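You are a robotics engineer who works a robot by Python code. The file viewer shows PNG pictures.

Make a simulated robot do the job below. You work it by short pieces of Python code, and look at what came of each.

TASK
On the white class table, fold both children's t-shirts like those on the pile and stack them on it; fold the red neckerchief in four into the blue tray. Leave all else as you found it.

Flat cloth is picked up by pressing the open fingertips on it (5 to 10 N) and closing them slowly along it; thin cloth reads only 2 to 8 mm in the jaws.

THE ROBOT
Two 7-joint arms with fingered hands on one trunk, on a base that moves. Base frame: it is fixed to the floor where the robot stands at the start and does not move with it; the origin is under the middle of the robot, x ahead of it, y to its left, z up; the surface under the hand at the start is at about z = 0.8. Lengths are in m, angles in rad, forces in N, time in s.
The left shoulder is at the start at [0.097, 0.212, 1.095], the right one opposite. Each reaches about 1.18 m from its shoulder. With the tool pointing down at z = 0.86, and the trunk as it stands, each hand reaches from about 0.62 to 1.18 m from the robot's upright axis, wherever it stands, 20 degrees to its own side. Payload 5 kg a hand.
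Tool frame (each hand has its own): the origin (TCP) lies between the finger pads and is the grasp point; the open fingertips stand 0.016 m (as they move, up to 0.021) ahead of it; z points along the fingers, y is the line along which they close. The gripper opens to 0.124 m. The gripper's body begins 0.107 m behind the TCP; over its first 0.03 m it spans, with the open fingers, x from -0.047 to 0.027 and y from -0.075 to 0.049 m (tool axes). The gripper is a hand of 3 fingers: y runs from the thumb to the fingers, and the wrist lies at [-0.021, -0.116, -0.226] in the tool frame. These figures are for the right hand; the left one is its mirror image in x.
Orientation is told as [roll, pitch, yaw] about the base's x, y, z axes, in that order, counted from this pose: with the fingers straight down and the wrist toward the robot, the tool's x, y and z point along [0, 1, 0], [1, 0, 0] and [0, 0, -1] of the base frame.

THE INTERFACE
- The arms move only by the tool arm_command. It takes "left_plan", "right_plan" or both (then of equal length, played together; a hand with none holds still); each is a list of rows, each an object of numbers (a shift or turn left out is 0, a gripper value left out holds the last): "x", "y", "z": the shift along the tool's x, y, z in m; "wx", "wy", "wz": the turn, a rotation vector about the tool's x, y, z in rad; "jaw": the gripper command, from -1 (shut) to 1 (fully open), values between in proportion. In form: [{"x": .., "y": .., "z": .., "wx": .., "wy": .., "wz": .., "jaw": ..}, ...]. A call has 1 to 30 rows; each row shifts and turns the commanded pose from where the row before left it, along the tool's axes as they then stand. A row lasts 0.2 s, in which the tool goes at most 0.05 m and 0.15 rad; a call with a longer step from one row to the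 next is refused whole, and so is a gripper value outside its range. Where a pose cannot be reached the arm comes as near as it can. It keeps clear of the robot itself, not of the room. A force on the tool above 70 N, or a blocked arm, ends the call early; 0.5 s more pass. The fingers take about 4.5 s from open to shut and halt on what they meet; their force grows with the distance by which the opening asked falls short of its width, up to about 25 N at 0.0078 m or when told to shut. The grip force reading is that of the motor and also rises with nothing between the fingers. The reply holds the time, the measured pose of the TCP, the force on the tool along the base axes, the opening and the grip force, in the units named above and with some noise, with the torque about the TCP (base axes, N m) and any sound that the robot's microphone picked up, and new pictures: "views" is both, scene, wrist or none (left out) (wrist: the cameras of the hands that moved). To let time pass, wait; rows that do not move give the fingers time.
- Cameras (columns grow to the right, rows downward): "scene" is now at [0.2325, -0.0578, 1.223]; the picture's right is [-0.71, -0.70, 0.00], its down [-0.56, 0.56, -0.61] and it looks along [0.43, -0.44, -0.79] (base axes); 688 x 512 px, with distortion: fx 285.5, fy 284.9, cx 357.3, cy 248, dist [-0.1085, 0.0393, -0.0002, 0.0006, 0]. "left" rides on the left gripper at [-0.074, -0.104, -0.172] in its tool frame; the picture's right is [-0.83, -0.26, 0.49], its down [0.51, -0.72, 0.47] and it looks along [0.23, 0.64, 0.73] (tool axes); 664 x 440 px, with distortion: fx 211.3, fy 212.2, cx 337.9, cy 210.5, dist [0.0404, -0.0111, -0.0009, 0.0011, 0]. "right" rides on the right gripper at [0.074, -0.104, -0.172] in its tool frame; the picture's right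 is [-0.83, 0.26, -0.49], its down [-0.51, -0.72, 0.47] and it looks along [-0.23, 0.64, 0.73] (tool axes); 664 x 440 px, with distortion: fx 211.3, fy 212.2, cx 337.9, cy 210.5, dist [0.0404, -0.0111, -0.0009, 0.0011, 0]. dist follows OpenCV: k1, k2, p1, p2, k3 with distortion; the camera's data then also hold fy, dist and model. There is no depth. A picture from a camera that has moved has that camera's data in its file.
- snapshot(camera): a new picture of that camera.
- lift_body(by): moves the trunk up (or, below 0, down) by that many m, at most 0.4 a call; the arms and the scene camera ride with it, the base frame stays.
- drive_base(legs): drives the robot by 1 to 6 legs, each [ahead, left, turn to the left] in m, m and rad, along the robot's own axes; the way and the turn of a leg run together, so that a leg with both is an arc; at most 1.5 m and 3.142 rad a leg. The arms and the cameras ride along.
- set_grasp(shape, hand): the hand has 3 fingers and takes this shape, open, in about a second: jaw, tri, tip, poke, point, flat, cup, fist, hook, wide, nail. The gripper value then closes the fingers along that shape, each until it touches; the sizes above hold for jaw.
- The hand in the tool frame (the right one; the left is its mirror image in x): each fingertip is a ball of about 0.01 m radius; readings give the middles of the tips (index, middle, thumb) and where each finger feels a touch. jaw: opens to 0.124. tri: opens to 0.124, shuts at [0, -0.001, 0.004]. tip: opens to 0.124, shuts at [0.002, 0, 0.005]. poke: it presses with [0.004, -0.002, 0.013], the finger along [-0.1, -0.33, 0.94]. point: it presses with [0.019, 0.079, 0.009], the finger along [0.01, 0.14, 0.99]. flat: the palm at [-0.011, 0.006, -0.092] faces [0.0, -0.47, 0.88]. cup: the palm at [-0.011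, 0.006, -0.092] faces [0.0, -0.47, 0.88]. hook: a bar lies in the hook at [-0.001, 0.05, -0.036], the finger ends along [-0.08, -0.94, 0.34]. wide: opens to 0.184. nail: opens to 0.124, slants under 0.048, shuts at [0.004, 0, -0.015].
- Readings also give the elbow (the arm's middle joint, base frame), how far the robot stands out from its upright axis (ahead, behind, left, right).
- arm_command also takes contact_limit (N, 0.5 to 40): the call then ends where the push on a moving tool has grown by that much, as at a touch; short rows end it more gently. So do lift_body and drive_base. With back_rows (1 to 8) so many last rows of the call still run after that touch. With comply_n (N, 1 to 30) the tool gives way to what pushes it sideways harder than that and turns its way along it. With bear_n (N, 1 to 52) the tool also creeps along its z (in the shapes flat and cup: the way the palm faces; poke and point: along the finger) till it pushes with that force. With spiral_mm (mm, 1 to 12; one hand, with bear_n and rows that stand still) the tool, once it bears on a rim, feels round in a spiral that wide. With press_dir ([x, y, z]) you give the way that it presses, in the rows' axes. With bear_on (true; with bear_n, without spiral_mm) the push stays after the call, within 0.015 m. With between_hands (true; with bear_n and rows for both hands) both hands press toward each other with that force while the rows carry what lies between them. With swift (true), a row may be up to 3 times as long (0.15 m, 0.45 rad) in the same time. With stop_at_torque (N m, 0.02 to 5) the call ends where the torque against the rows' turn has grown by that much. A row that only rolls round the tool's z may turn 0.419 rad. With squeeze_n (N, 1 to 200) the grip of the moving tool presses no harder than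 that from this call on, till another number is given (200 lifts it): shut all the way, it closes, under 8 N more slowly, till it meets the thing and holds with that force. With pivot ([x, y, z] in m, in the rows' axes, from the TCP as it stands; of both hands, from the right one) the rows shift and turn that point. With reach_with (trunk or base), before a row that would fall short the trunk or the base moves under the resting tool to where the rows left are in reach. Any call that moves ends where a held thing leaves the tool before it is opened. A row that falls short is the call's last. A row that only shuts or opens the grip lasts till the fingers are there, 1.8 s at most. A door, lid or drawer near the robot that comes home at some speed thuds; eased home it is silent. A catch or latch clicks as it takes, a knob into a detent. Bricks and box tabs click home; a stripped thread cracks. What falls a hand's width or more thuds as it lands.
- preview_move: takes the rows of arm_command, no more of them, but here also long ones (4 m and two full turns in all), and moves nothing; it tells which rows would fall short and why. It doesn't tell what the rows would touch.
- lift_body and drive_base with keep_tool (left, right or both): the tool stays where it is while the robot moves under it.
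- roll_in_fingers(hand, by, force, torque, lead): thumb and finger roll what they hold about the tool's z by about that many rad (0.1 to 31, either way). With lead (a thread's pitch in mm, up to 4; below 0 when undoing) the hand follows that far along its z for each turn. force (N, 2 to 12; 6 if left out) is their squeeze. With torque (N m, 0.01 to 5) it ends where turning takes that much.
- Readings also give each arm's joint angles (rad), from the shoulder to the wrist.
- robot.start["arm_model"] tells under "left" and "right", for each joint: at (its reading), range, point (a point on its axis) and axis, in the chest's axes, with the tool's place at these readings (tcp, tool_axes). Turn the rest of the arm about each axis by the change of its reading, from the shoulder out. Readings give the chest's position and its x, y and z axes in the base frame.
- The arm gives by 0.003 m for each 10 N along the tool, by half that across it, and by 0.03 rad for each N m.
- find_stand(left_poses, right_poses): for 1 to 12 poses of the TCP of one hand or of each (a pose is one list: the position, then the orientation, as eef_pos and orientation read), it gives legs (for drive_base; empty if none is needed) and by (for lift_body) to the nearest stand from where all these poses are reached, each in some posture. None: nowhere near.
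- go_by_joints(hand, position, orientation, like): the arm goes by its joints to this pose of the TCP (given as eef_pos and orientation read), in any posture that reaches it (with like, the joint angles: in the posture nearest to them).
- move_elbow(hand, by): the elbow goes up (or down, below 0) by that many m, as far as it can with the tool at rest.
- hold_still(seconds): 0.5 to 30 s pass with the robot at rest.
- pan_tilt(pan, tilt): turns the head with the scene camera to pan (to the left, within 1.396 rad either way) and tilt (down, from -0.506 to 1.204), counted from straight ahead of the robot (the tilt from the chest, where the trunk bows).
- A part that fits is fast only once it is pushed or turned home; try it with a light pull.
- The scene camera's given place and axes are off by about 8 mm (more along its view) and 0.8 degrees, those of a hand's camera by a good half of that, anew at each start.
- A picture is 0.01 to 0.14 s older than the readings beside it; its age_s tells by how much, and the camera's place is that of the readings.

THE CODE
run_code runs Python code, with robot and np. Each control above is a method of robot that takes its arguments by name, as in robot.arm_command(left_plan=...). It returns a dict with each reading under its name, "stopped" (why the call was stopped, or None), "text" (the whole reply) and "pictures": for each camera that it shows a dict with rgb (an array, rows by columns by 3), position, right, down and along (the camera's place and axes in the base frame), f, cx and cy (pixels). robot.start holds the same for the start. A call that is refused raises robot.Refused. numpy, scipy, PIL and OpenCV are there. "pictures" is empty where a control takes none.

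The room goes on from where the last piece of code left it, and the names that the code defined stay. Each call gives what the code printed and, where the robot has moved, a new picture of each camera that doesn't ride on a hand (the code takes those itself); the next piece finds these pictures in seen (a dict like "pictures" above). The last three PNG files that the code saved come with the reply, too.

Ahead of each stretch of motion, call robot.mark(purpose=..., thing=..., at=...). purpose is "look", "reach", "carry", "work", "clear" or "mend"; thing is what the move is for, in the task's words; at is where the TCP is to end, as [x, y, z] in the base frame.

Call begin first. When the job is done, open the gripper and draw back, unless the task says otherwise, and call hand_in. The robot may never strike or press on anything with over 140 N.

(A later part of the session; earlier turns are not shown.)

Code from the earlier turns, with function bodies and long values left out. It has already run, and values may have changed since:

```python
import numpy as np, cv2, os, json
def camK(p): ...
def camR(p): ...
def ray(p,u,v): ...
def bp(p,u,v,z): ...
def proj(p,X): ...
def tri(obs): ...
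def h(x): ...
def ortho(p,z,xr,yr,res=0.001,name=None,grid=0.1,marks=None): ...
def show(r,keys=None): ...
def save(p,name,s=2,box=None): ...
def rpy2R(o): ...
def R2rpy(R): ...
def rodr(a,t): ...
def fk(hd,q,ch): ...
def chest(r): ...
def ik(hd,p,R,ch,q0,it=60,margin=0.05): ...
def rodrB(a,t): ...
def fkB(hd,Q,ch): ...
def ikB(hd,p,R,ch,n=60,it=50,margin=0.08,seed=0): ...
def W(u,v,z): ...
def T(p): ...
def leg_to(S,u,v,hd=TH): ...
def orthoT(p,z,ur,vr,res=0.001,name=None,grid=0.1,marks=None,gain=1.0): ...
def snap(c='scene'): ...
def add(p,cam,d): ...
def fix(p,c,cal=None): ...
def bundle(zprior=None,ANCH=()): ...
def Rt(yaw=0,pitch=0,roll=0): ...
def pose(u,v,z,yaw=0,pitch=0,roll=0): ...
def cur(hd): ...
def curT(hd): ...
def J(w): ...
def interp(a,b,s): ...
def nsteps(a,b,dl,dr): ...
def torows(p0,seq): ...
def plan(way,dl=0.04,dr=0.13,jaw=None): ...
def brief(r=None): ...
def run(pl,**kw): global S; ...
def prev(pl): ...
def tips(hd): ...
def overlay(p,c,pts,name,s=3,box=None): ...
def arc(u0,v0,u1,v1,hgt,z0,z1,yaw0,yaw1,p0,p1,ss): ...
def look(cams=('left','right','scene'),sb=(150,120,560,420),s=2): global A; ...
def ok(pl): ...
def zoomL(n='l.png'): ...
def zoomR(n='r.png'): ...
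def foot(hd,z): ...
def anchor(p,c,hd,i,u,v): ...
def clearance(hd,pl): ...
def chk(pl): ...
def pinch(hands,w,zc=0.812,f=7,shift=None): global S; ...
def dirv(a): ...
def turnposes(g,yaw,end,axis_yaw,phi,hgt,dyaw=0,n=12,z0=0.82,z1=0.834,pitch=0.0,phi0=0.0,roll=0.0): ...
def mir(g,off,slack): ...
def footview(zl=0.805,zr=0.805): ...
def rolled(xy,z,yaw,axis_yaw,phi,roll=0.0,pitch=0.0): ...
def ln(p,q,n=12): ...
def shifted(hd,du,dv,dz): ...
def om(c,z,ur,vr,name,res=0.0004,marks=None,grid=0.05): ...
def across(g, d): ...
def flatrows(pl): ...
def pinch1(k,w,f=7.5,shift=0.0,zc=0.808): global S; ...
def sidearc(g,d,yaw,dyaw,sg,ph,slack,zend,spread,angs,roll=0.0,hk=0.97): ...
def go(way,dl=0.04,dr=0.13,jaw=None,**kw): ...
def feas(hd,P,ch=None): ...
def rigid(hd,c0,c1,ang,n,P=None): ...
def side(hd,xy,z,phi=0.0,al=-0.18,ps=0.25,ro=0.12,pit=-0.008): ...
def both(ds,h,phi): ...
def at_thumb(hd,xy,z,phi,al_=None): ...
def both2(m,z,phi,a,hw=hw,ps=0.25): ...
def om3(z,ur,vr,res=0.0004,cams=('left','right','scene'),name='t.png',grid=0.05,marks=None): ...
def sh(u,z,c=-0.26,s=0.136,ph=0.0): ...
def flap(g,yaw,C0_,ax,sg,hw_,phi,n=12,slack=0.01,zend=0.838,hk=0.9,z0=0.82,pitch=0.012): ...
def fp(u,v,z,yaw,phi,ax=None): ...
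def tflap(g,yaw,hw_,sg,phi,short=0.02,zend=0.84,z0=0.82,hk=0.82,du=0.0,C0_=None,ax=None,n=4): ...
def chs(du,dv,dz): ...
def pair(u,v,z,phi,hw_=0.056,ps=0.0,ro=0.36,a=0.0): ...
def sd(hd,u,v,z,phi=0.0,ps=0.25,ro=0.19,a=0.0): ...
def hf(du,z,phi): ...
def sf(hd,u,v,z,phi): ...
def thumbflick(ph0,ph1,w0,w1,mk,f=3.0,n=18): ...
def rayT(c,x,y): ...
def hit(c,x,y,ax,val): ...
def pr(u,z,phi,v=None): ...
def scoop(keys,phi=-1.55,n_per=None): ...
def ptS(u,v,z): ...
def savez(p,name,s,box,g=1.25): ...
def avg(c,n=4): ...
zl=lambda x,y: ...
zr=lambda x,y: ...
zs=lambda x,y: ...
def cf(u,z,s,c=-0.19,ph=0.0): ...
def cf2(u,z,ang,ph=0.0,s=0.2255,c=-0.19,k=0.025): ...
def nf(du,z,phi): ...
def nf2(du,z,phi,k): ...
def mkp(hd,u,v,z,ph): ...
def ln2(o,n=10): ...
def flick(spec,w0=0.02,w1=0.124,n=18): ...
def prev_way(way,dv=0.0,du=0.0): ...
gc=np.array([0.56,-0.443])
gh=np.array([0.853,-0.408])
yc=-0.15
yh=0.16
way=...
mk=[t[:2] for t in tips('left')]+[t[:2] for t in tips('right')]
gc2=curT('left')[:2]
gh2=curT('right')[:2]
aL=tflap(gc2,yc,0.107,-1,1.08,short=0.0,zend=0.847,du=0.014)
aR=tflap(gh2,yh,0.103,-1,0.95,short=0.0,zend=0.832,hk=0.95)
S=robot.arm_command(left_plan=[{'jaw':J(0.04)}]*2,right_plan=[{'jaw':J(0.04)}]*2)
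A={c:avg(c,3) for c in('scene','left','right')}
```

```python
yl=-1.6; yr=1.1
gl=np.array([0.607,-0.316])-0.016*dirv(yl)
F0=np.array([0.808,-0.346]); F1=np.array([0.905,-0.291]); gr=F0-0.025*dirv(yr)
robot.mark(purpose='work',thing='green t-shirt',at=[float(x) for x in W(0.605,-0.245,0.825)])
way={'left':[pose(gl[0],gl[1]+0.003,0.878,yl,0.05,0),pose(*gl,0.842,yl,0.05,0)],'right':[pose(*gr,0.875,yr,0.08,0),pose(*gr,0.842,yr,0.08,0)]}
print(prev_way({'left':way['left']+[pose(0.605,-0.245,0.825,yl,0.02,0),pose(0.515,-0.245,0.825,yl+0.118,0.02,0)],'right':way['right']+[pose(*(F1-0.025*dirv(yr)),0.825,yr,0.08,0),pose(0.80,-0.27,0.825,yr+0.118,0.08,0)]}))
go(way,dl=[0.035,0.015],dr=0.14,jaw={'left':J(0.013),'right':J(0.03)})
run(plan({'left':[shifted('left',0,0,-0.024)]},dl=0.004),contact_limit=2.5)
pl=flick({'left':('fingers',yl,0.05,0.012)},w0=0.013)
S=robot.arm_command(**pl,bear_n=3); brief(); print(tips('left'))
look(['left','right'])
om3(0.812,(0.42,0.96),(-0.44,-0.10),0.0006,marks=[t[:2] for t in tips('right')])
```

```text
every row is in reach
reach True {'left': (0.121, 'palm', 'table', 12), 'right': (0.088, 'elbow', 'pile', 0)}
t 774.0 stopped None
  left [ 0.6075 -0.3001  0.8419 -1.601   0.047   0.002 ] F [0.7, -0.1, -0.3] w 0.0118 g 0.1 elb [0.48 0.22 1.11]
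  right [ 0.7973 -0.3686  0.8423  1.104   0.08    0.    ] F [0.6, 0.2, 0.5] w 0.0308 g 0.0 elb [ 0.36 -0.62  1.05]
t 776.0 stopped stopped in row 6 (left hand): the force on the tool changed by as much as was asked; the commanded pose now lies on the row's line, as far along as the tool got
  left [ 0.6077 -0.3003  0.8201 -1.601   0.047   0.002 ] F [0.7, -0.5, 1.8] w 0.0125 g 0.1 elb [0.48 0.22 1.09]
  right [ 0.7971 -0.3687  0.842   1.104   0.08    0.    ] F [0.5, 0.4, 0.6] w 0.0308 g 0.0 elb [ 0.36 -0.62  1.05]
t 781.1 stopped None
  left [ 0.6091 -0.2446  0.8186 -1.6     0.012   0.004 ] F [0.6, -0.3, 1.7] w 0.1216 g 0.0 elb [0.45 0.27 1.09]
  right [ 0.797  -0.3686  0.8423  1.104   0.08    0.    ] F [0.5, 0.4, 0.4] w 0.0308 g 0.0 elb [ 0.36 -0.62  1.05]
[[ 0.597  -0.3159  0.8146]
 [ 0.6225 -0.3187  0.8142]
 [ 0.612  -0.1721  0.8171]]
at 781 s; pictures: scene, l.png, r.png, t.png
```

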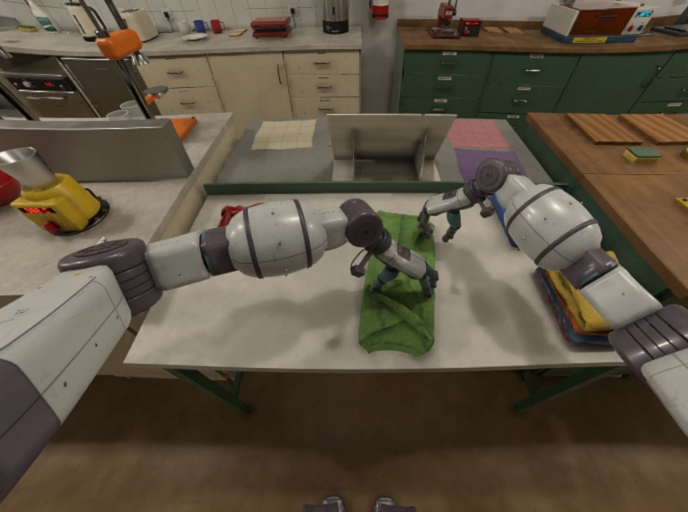

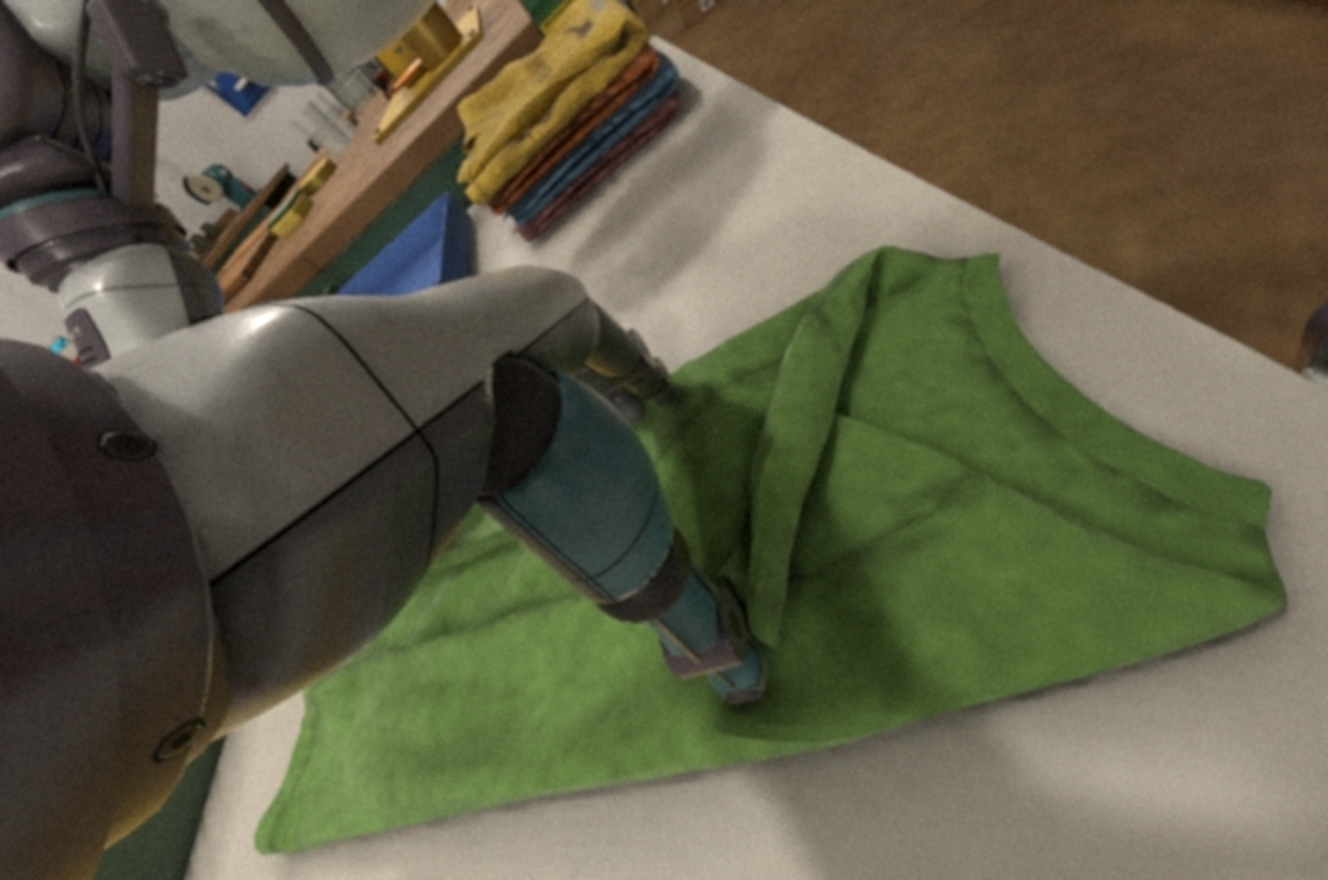

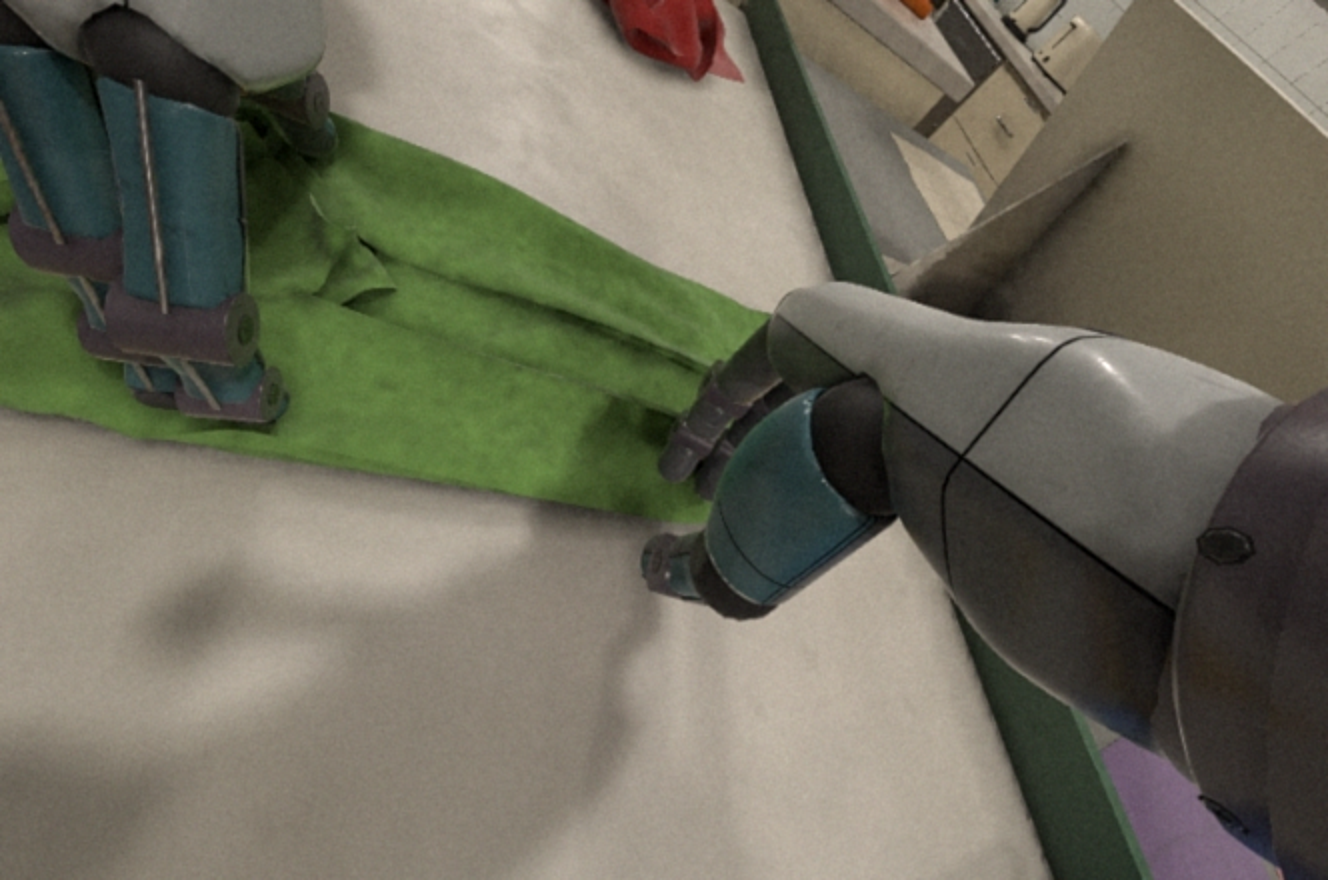

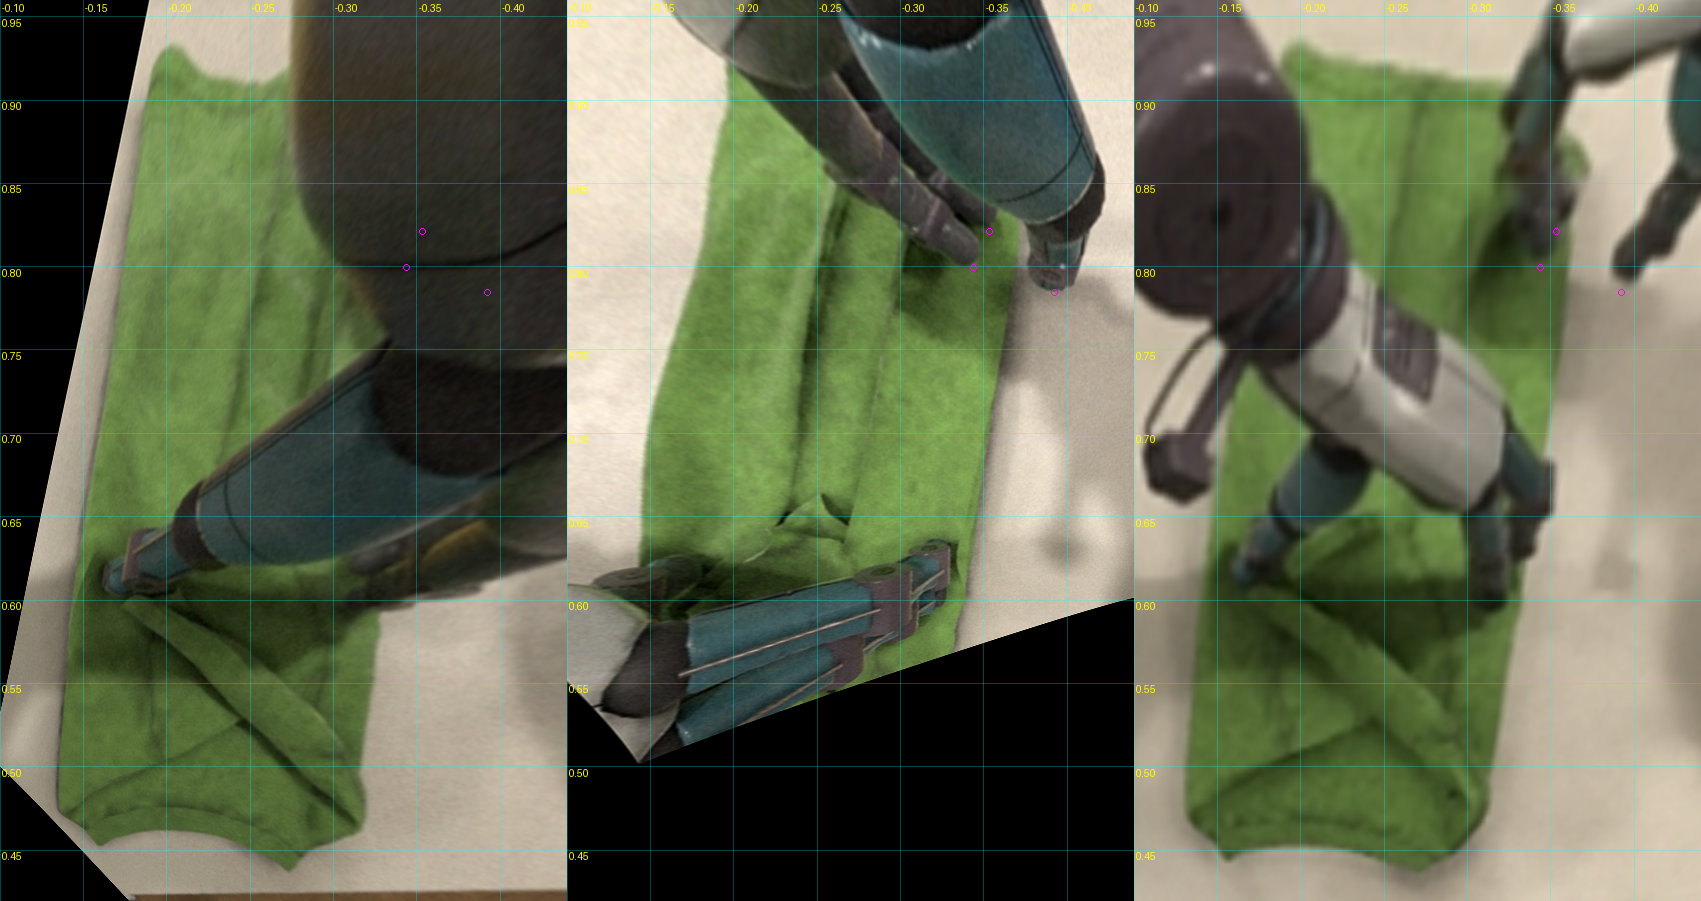

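```python
robot.mark(purpose='work',thing='green t-shirt',at=[float(x) for x in W(*(F1-0.025*dirv(yr)),0.823)])
S=robot.arm_command(left_plan=[{}]*3,bear_n=5,bear_on=True); brief()
run(plan({'right':[shifted('right',0,0,-0.024)]},dl=0.004),contact_limit=2)
z=curT('right')[2]; print(z)
e=F1-0.025*dirv(yr)
go({'right':[pose(*(gr+(e-gr)*0.15),z+0.003,yr,0.08,0),pose(*e,z+0.003,yr,0.08,0)]},dl=0.012)
look(['left','right'])
om3(0.812,(0.42,0.96),(-0.44,-0.10),0.0006,marks=[t[:2] for t in tips('right')])
```

```text
t 782.2 stopped None
  left [ 0.6094 -0.2449  0.8179 -1.601   0.005   0.005 ] F [0.3, -1.1, 5.3] w 0.1231 g 0.0 elb [0.45 0.27 1.09]
  right [ 0.7968 -0.3686  0.8423  1.104   0.08    0.    ] F [0.6, 0.4, 0.4] w 0.0308 g 0.1 elb [ 0.36 -0.62  1.05]
t 784.0 stopped stopped in row 6 (right hand): the force on the tool changed by as much as was asked; the commanded pose now lies on the row's line, as far along as the tool got
  left [ 0.6093 -0.2446  0.8179 -1.601   0.005   0.005 ] F [0.4, -0.3, 5.3] w 0.1224 g 0.0 elb [0.45 0.27 1.09]
  right [ 0.7963 -0.3687  0.8243  1.104   0.077   0.    ] F [0.8, 0.6, 2.3] w 0.0304 g 0.1 elb [ 0.36 -0.62  1.04]
0.8242999999999999
reach True {'right': (0.091, 'elbow', 'pile', 3)}
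t 787.3 stopped None
  left [ 0.6098 -0.2447  0.8181 -1.599   0.005   0.    ] F [0.8, 0.5, 4.9] w 0.1212 g 0.0 elb [0.45 0.27 1.09]
  right [ 0.8942 -0.3125  0.8266  1.104   0.079   0.    ] F [-0.3, 0.2, 1.2] w 0.0312 g 0.1 elb [ 0.44 -0.52  1.06]
at 787 s; pictures: scene, l.png, r.png, t.png
```

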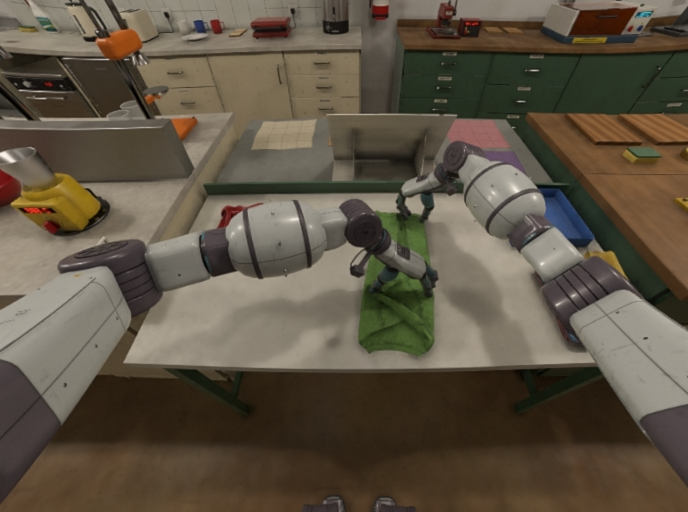

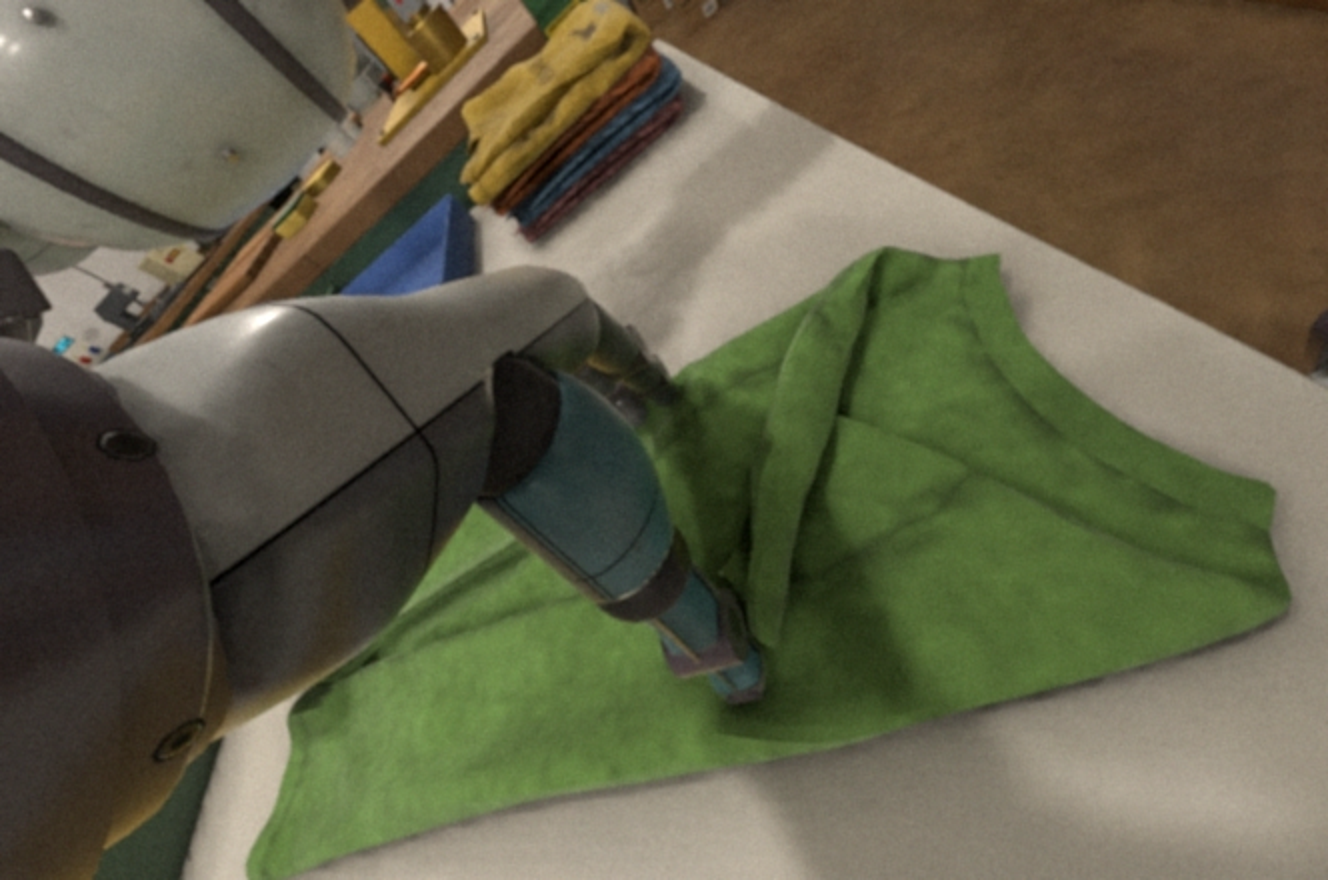

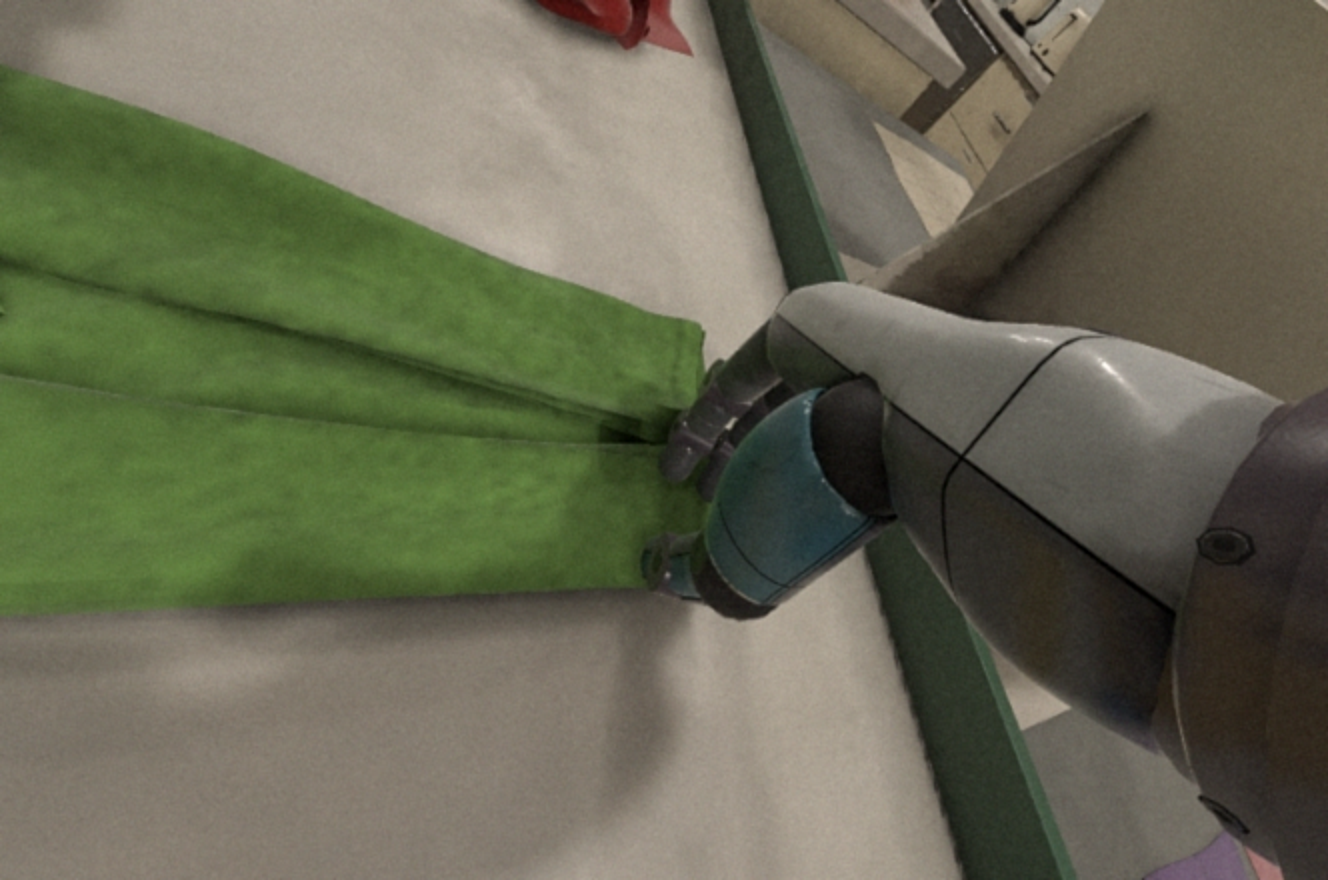

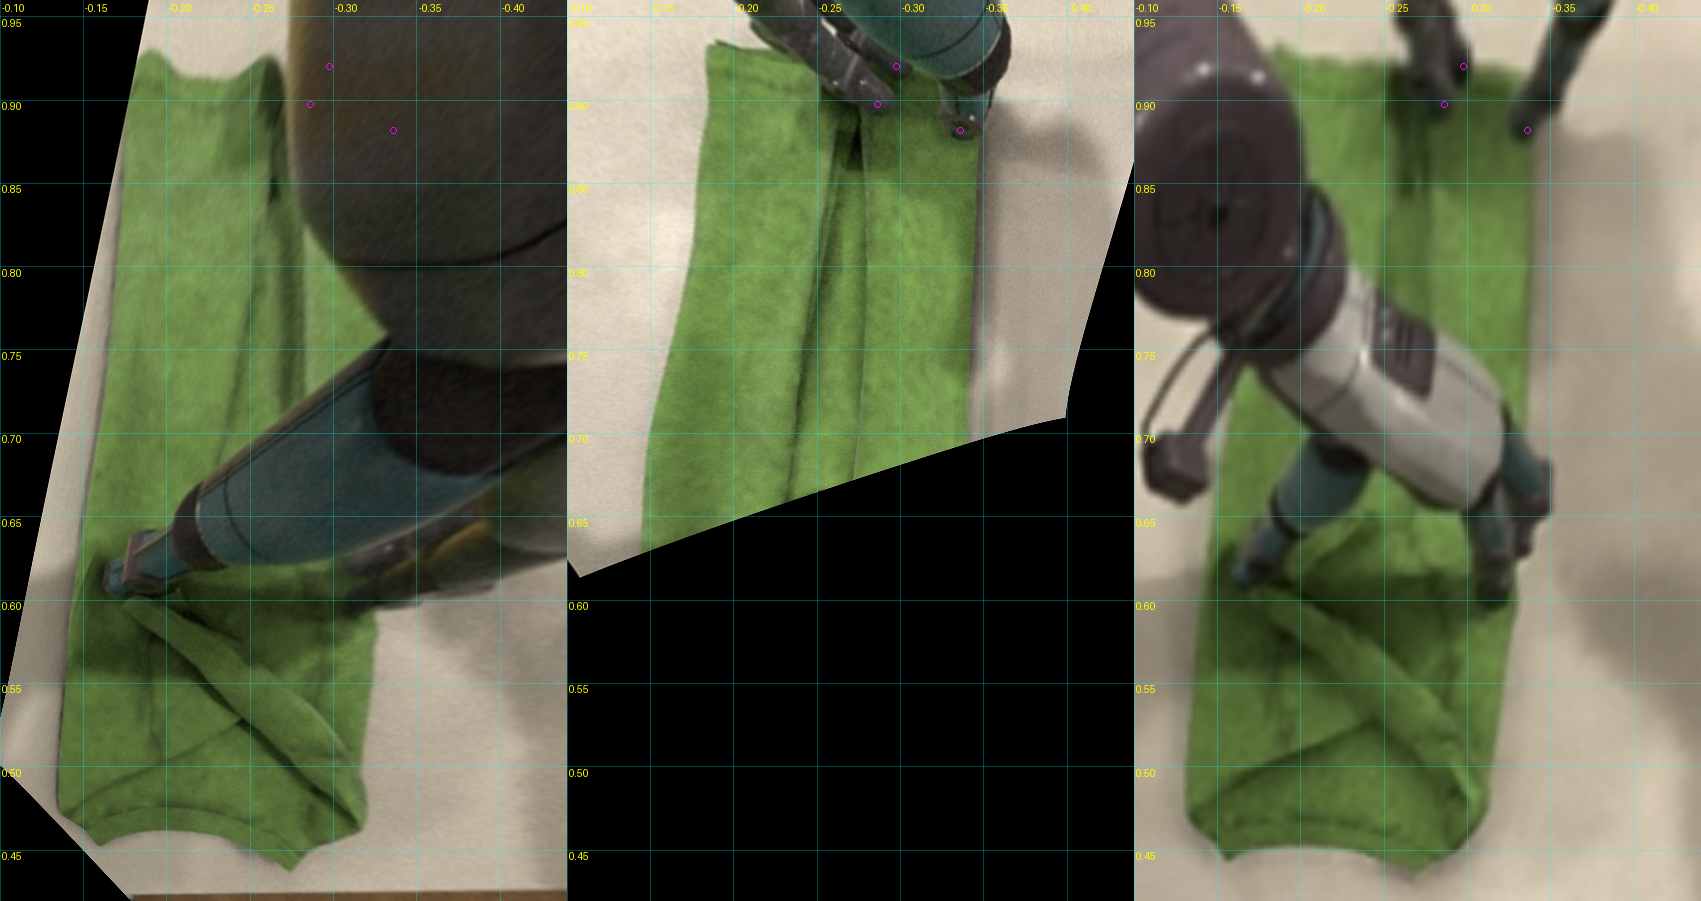

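```python
c0=(0.445,-0.213); c1=(0.354,-0.232)
wl=rigid('left',c0,c1,0.10,10); wr=rigid('right',c0,c1,0.10,10,P=pose(*curT('right')[:3],yr,0.03,0))
wr=[(p+W(0,-0.012*(i+1)/10,0),R) for i,(p,R) in enumerate(wr)]
robot.mark(purpose='work',thing='green t-shirt',at=[float(x) for x in wl[-1][0]])
pl=flatrows(plan({'left':wl,'right':wr},dl=0.02))
assert chk(pl)
S=robot.arm_command(**{k:[{}]*3+v for k,v in pl.items()},bear_n=3.5); brief()
look(['left','right'])
om3(0.812,(0.30,0.88),(-0.39,-0.09),0.0006)
```

```text
reach True {'left': (0.096, 'palm', 'table', 0), 'right': (0.083, 'elbow', 'pile', 9)}
t 790.5 stopped None
  left [ 0.5211 -0.2469  0.8184 -1.496   0.007   0.003 ] F [2.3, -0.7, 4.8] w 0.1212 g 0.0 elb [0.42 0.3  1.07]
  right [ 0.8115 -0.2987  0.8227  1.193   0.033  -0.003 ] F [0.9, -0.4, 4.2] w 0.0262 g 0.9 elb [ 0.38 -0.57  1.03]
at 791 s; pictures: scene, l.png, r.png, t.png
```

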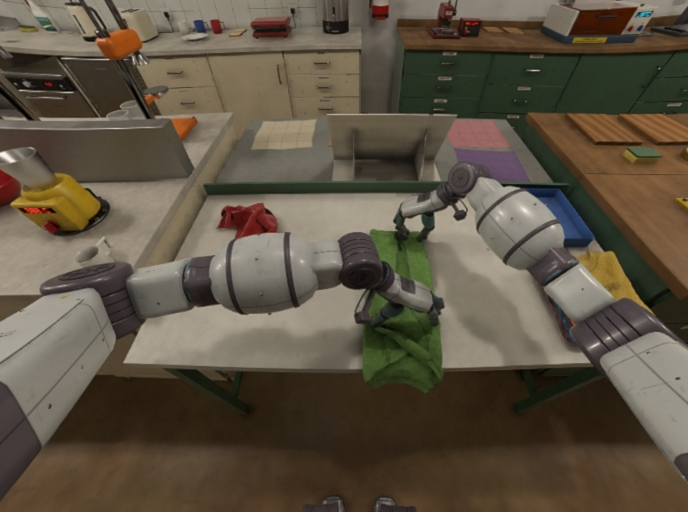

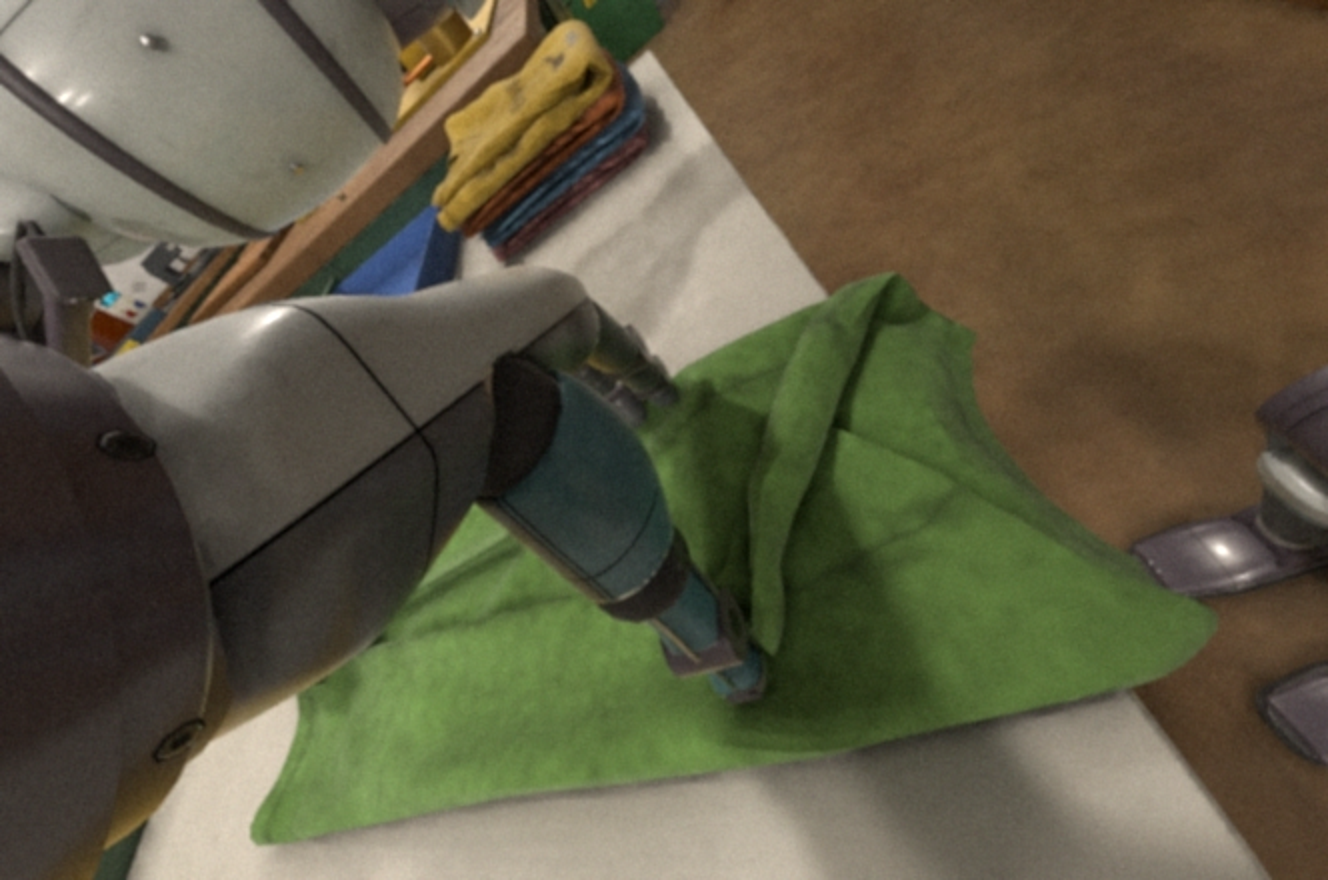

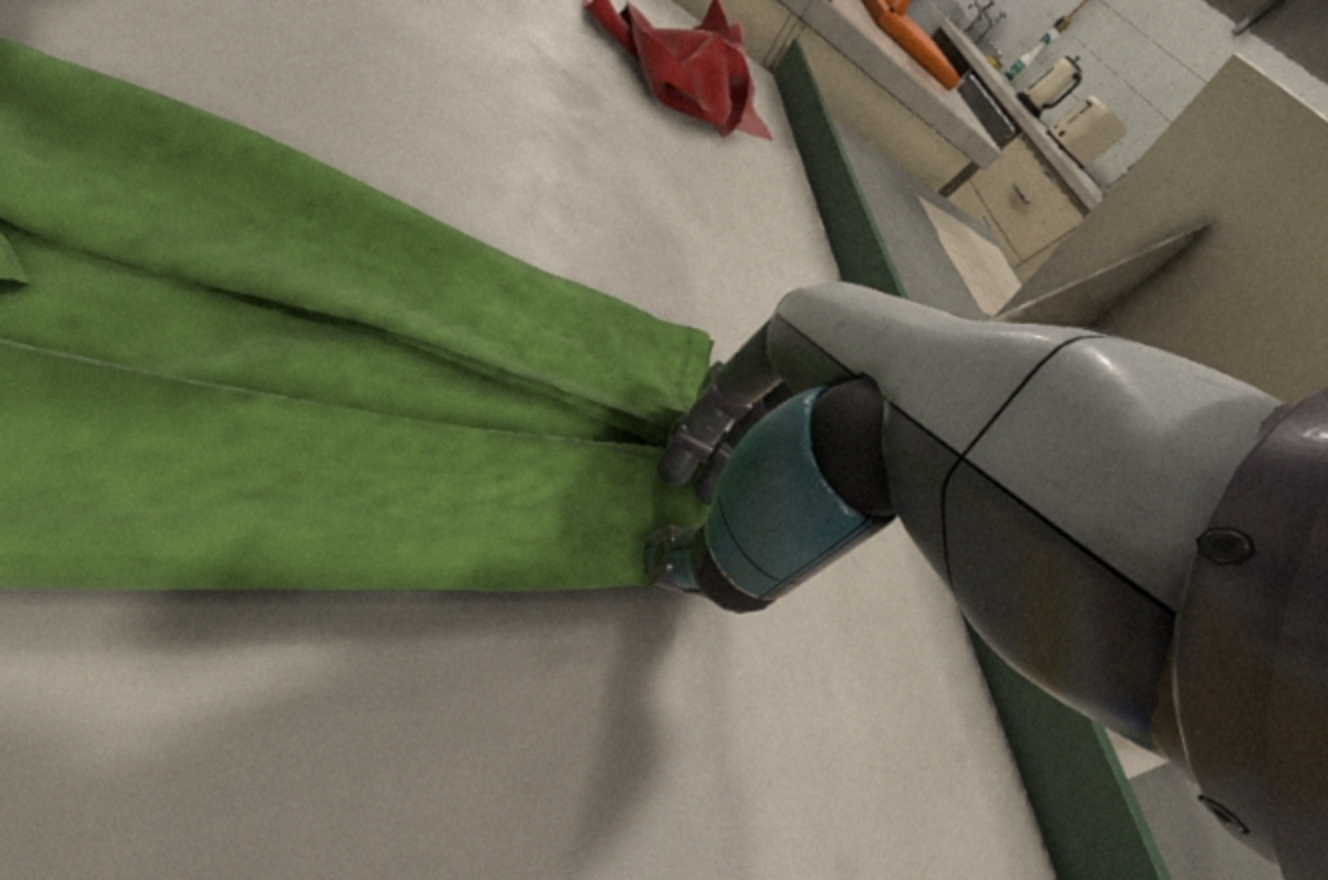

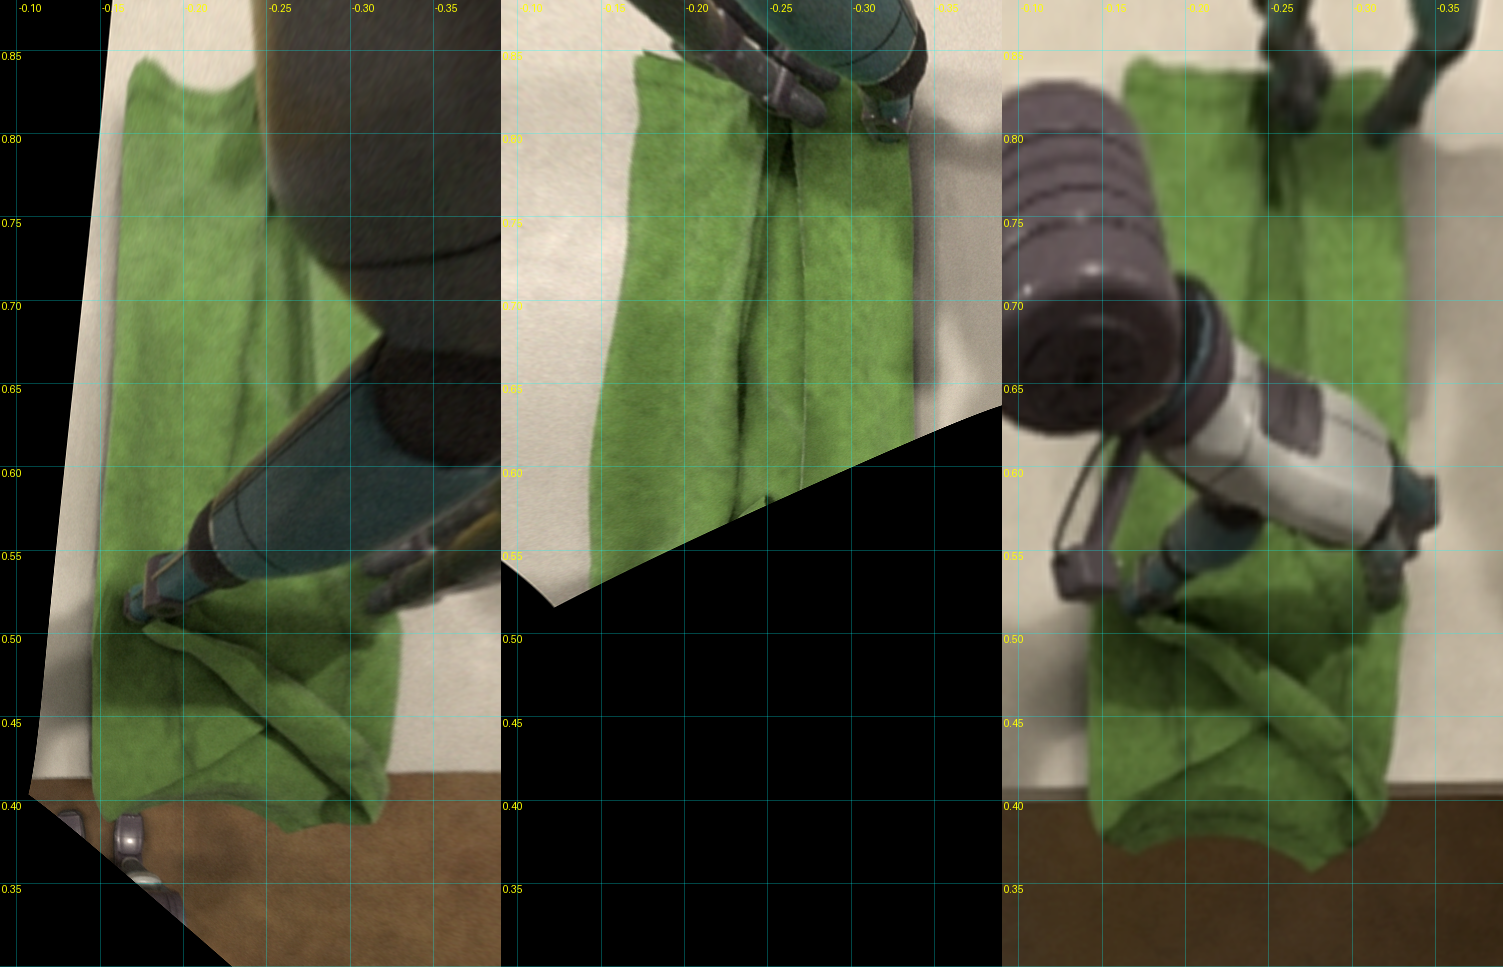

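```python
robot.mark(purpose='reach',thing='green t-shirt',at=[float(x) for x in W(0.795,-0.197,0.82)])
way={'left':[shifted('left',0,0,0.035),pose(0.58,-0.17,0.90,-0.7,0.012,-0.1),sd('left',0.765,-0.187,0.885),sd('left',0.793,-0.196,0.858)],
     'right':[shifted('right',0,0,0.035),pose(0.80,-0.325,0.885,0.6,0.012,0.12),sd('right',0.795,-0.315,0.878),sd('right',0.793,-0.305,0.861)]}
go(way,dl=[0.018,0.04,0.04,0.02],jaw={'left':[None,J(0.034),J(0.034),J(0.034)],'right':[None,J(0.034),J(0.034),J(0.034)]})
look(['left','right'])
mk=[t[:2] for t in tips('left')]+[t[:2] for t in tips('right')]
om3(0.812,(0.62,0.90),(-0.37,-0.13),0.0004,marks=mk,grid=0.02)
```

```text
reach True {'left': (0.114, 'palm', 'table', 0), 'right': (0.084, 'elbow', 'pile', 0)}
t 794.5 stopped None
  left [ 0.7927 -0.1971  0.8557 -0.252   0.009  -0.185 ] F [0.2, -0.3, -0.3] w 0.0327 g 0.0 elb [0.44 0.25 1.05]
  right [ 0.7927 -0.3049  0.86    0.253   0.009   0.19  ] F [0.4, 0.4, 0.5] w 0.0319 g 0.1 elb [ 0.31 -0.6   0.99]
at 795 s; pictures: scene, l.png, r.png, t.png
```

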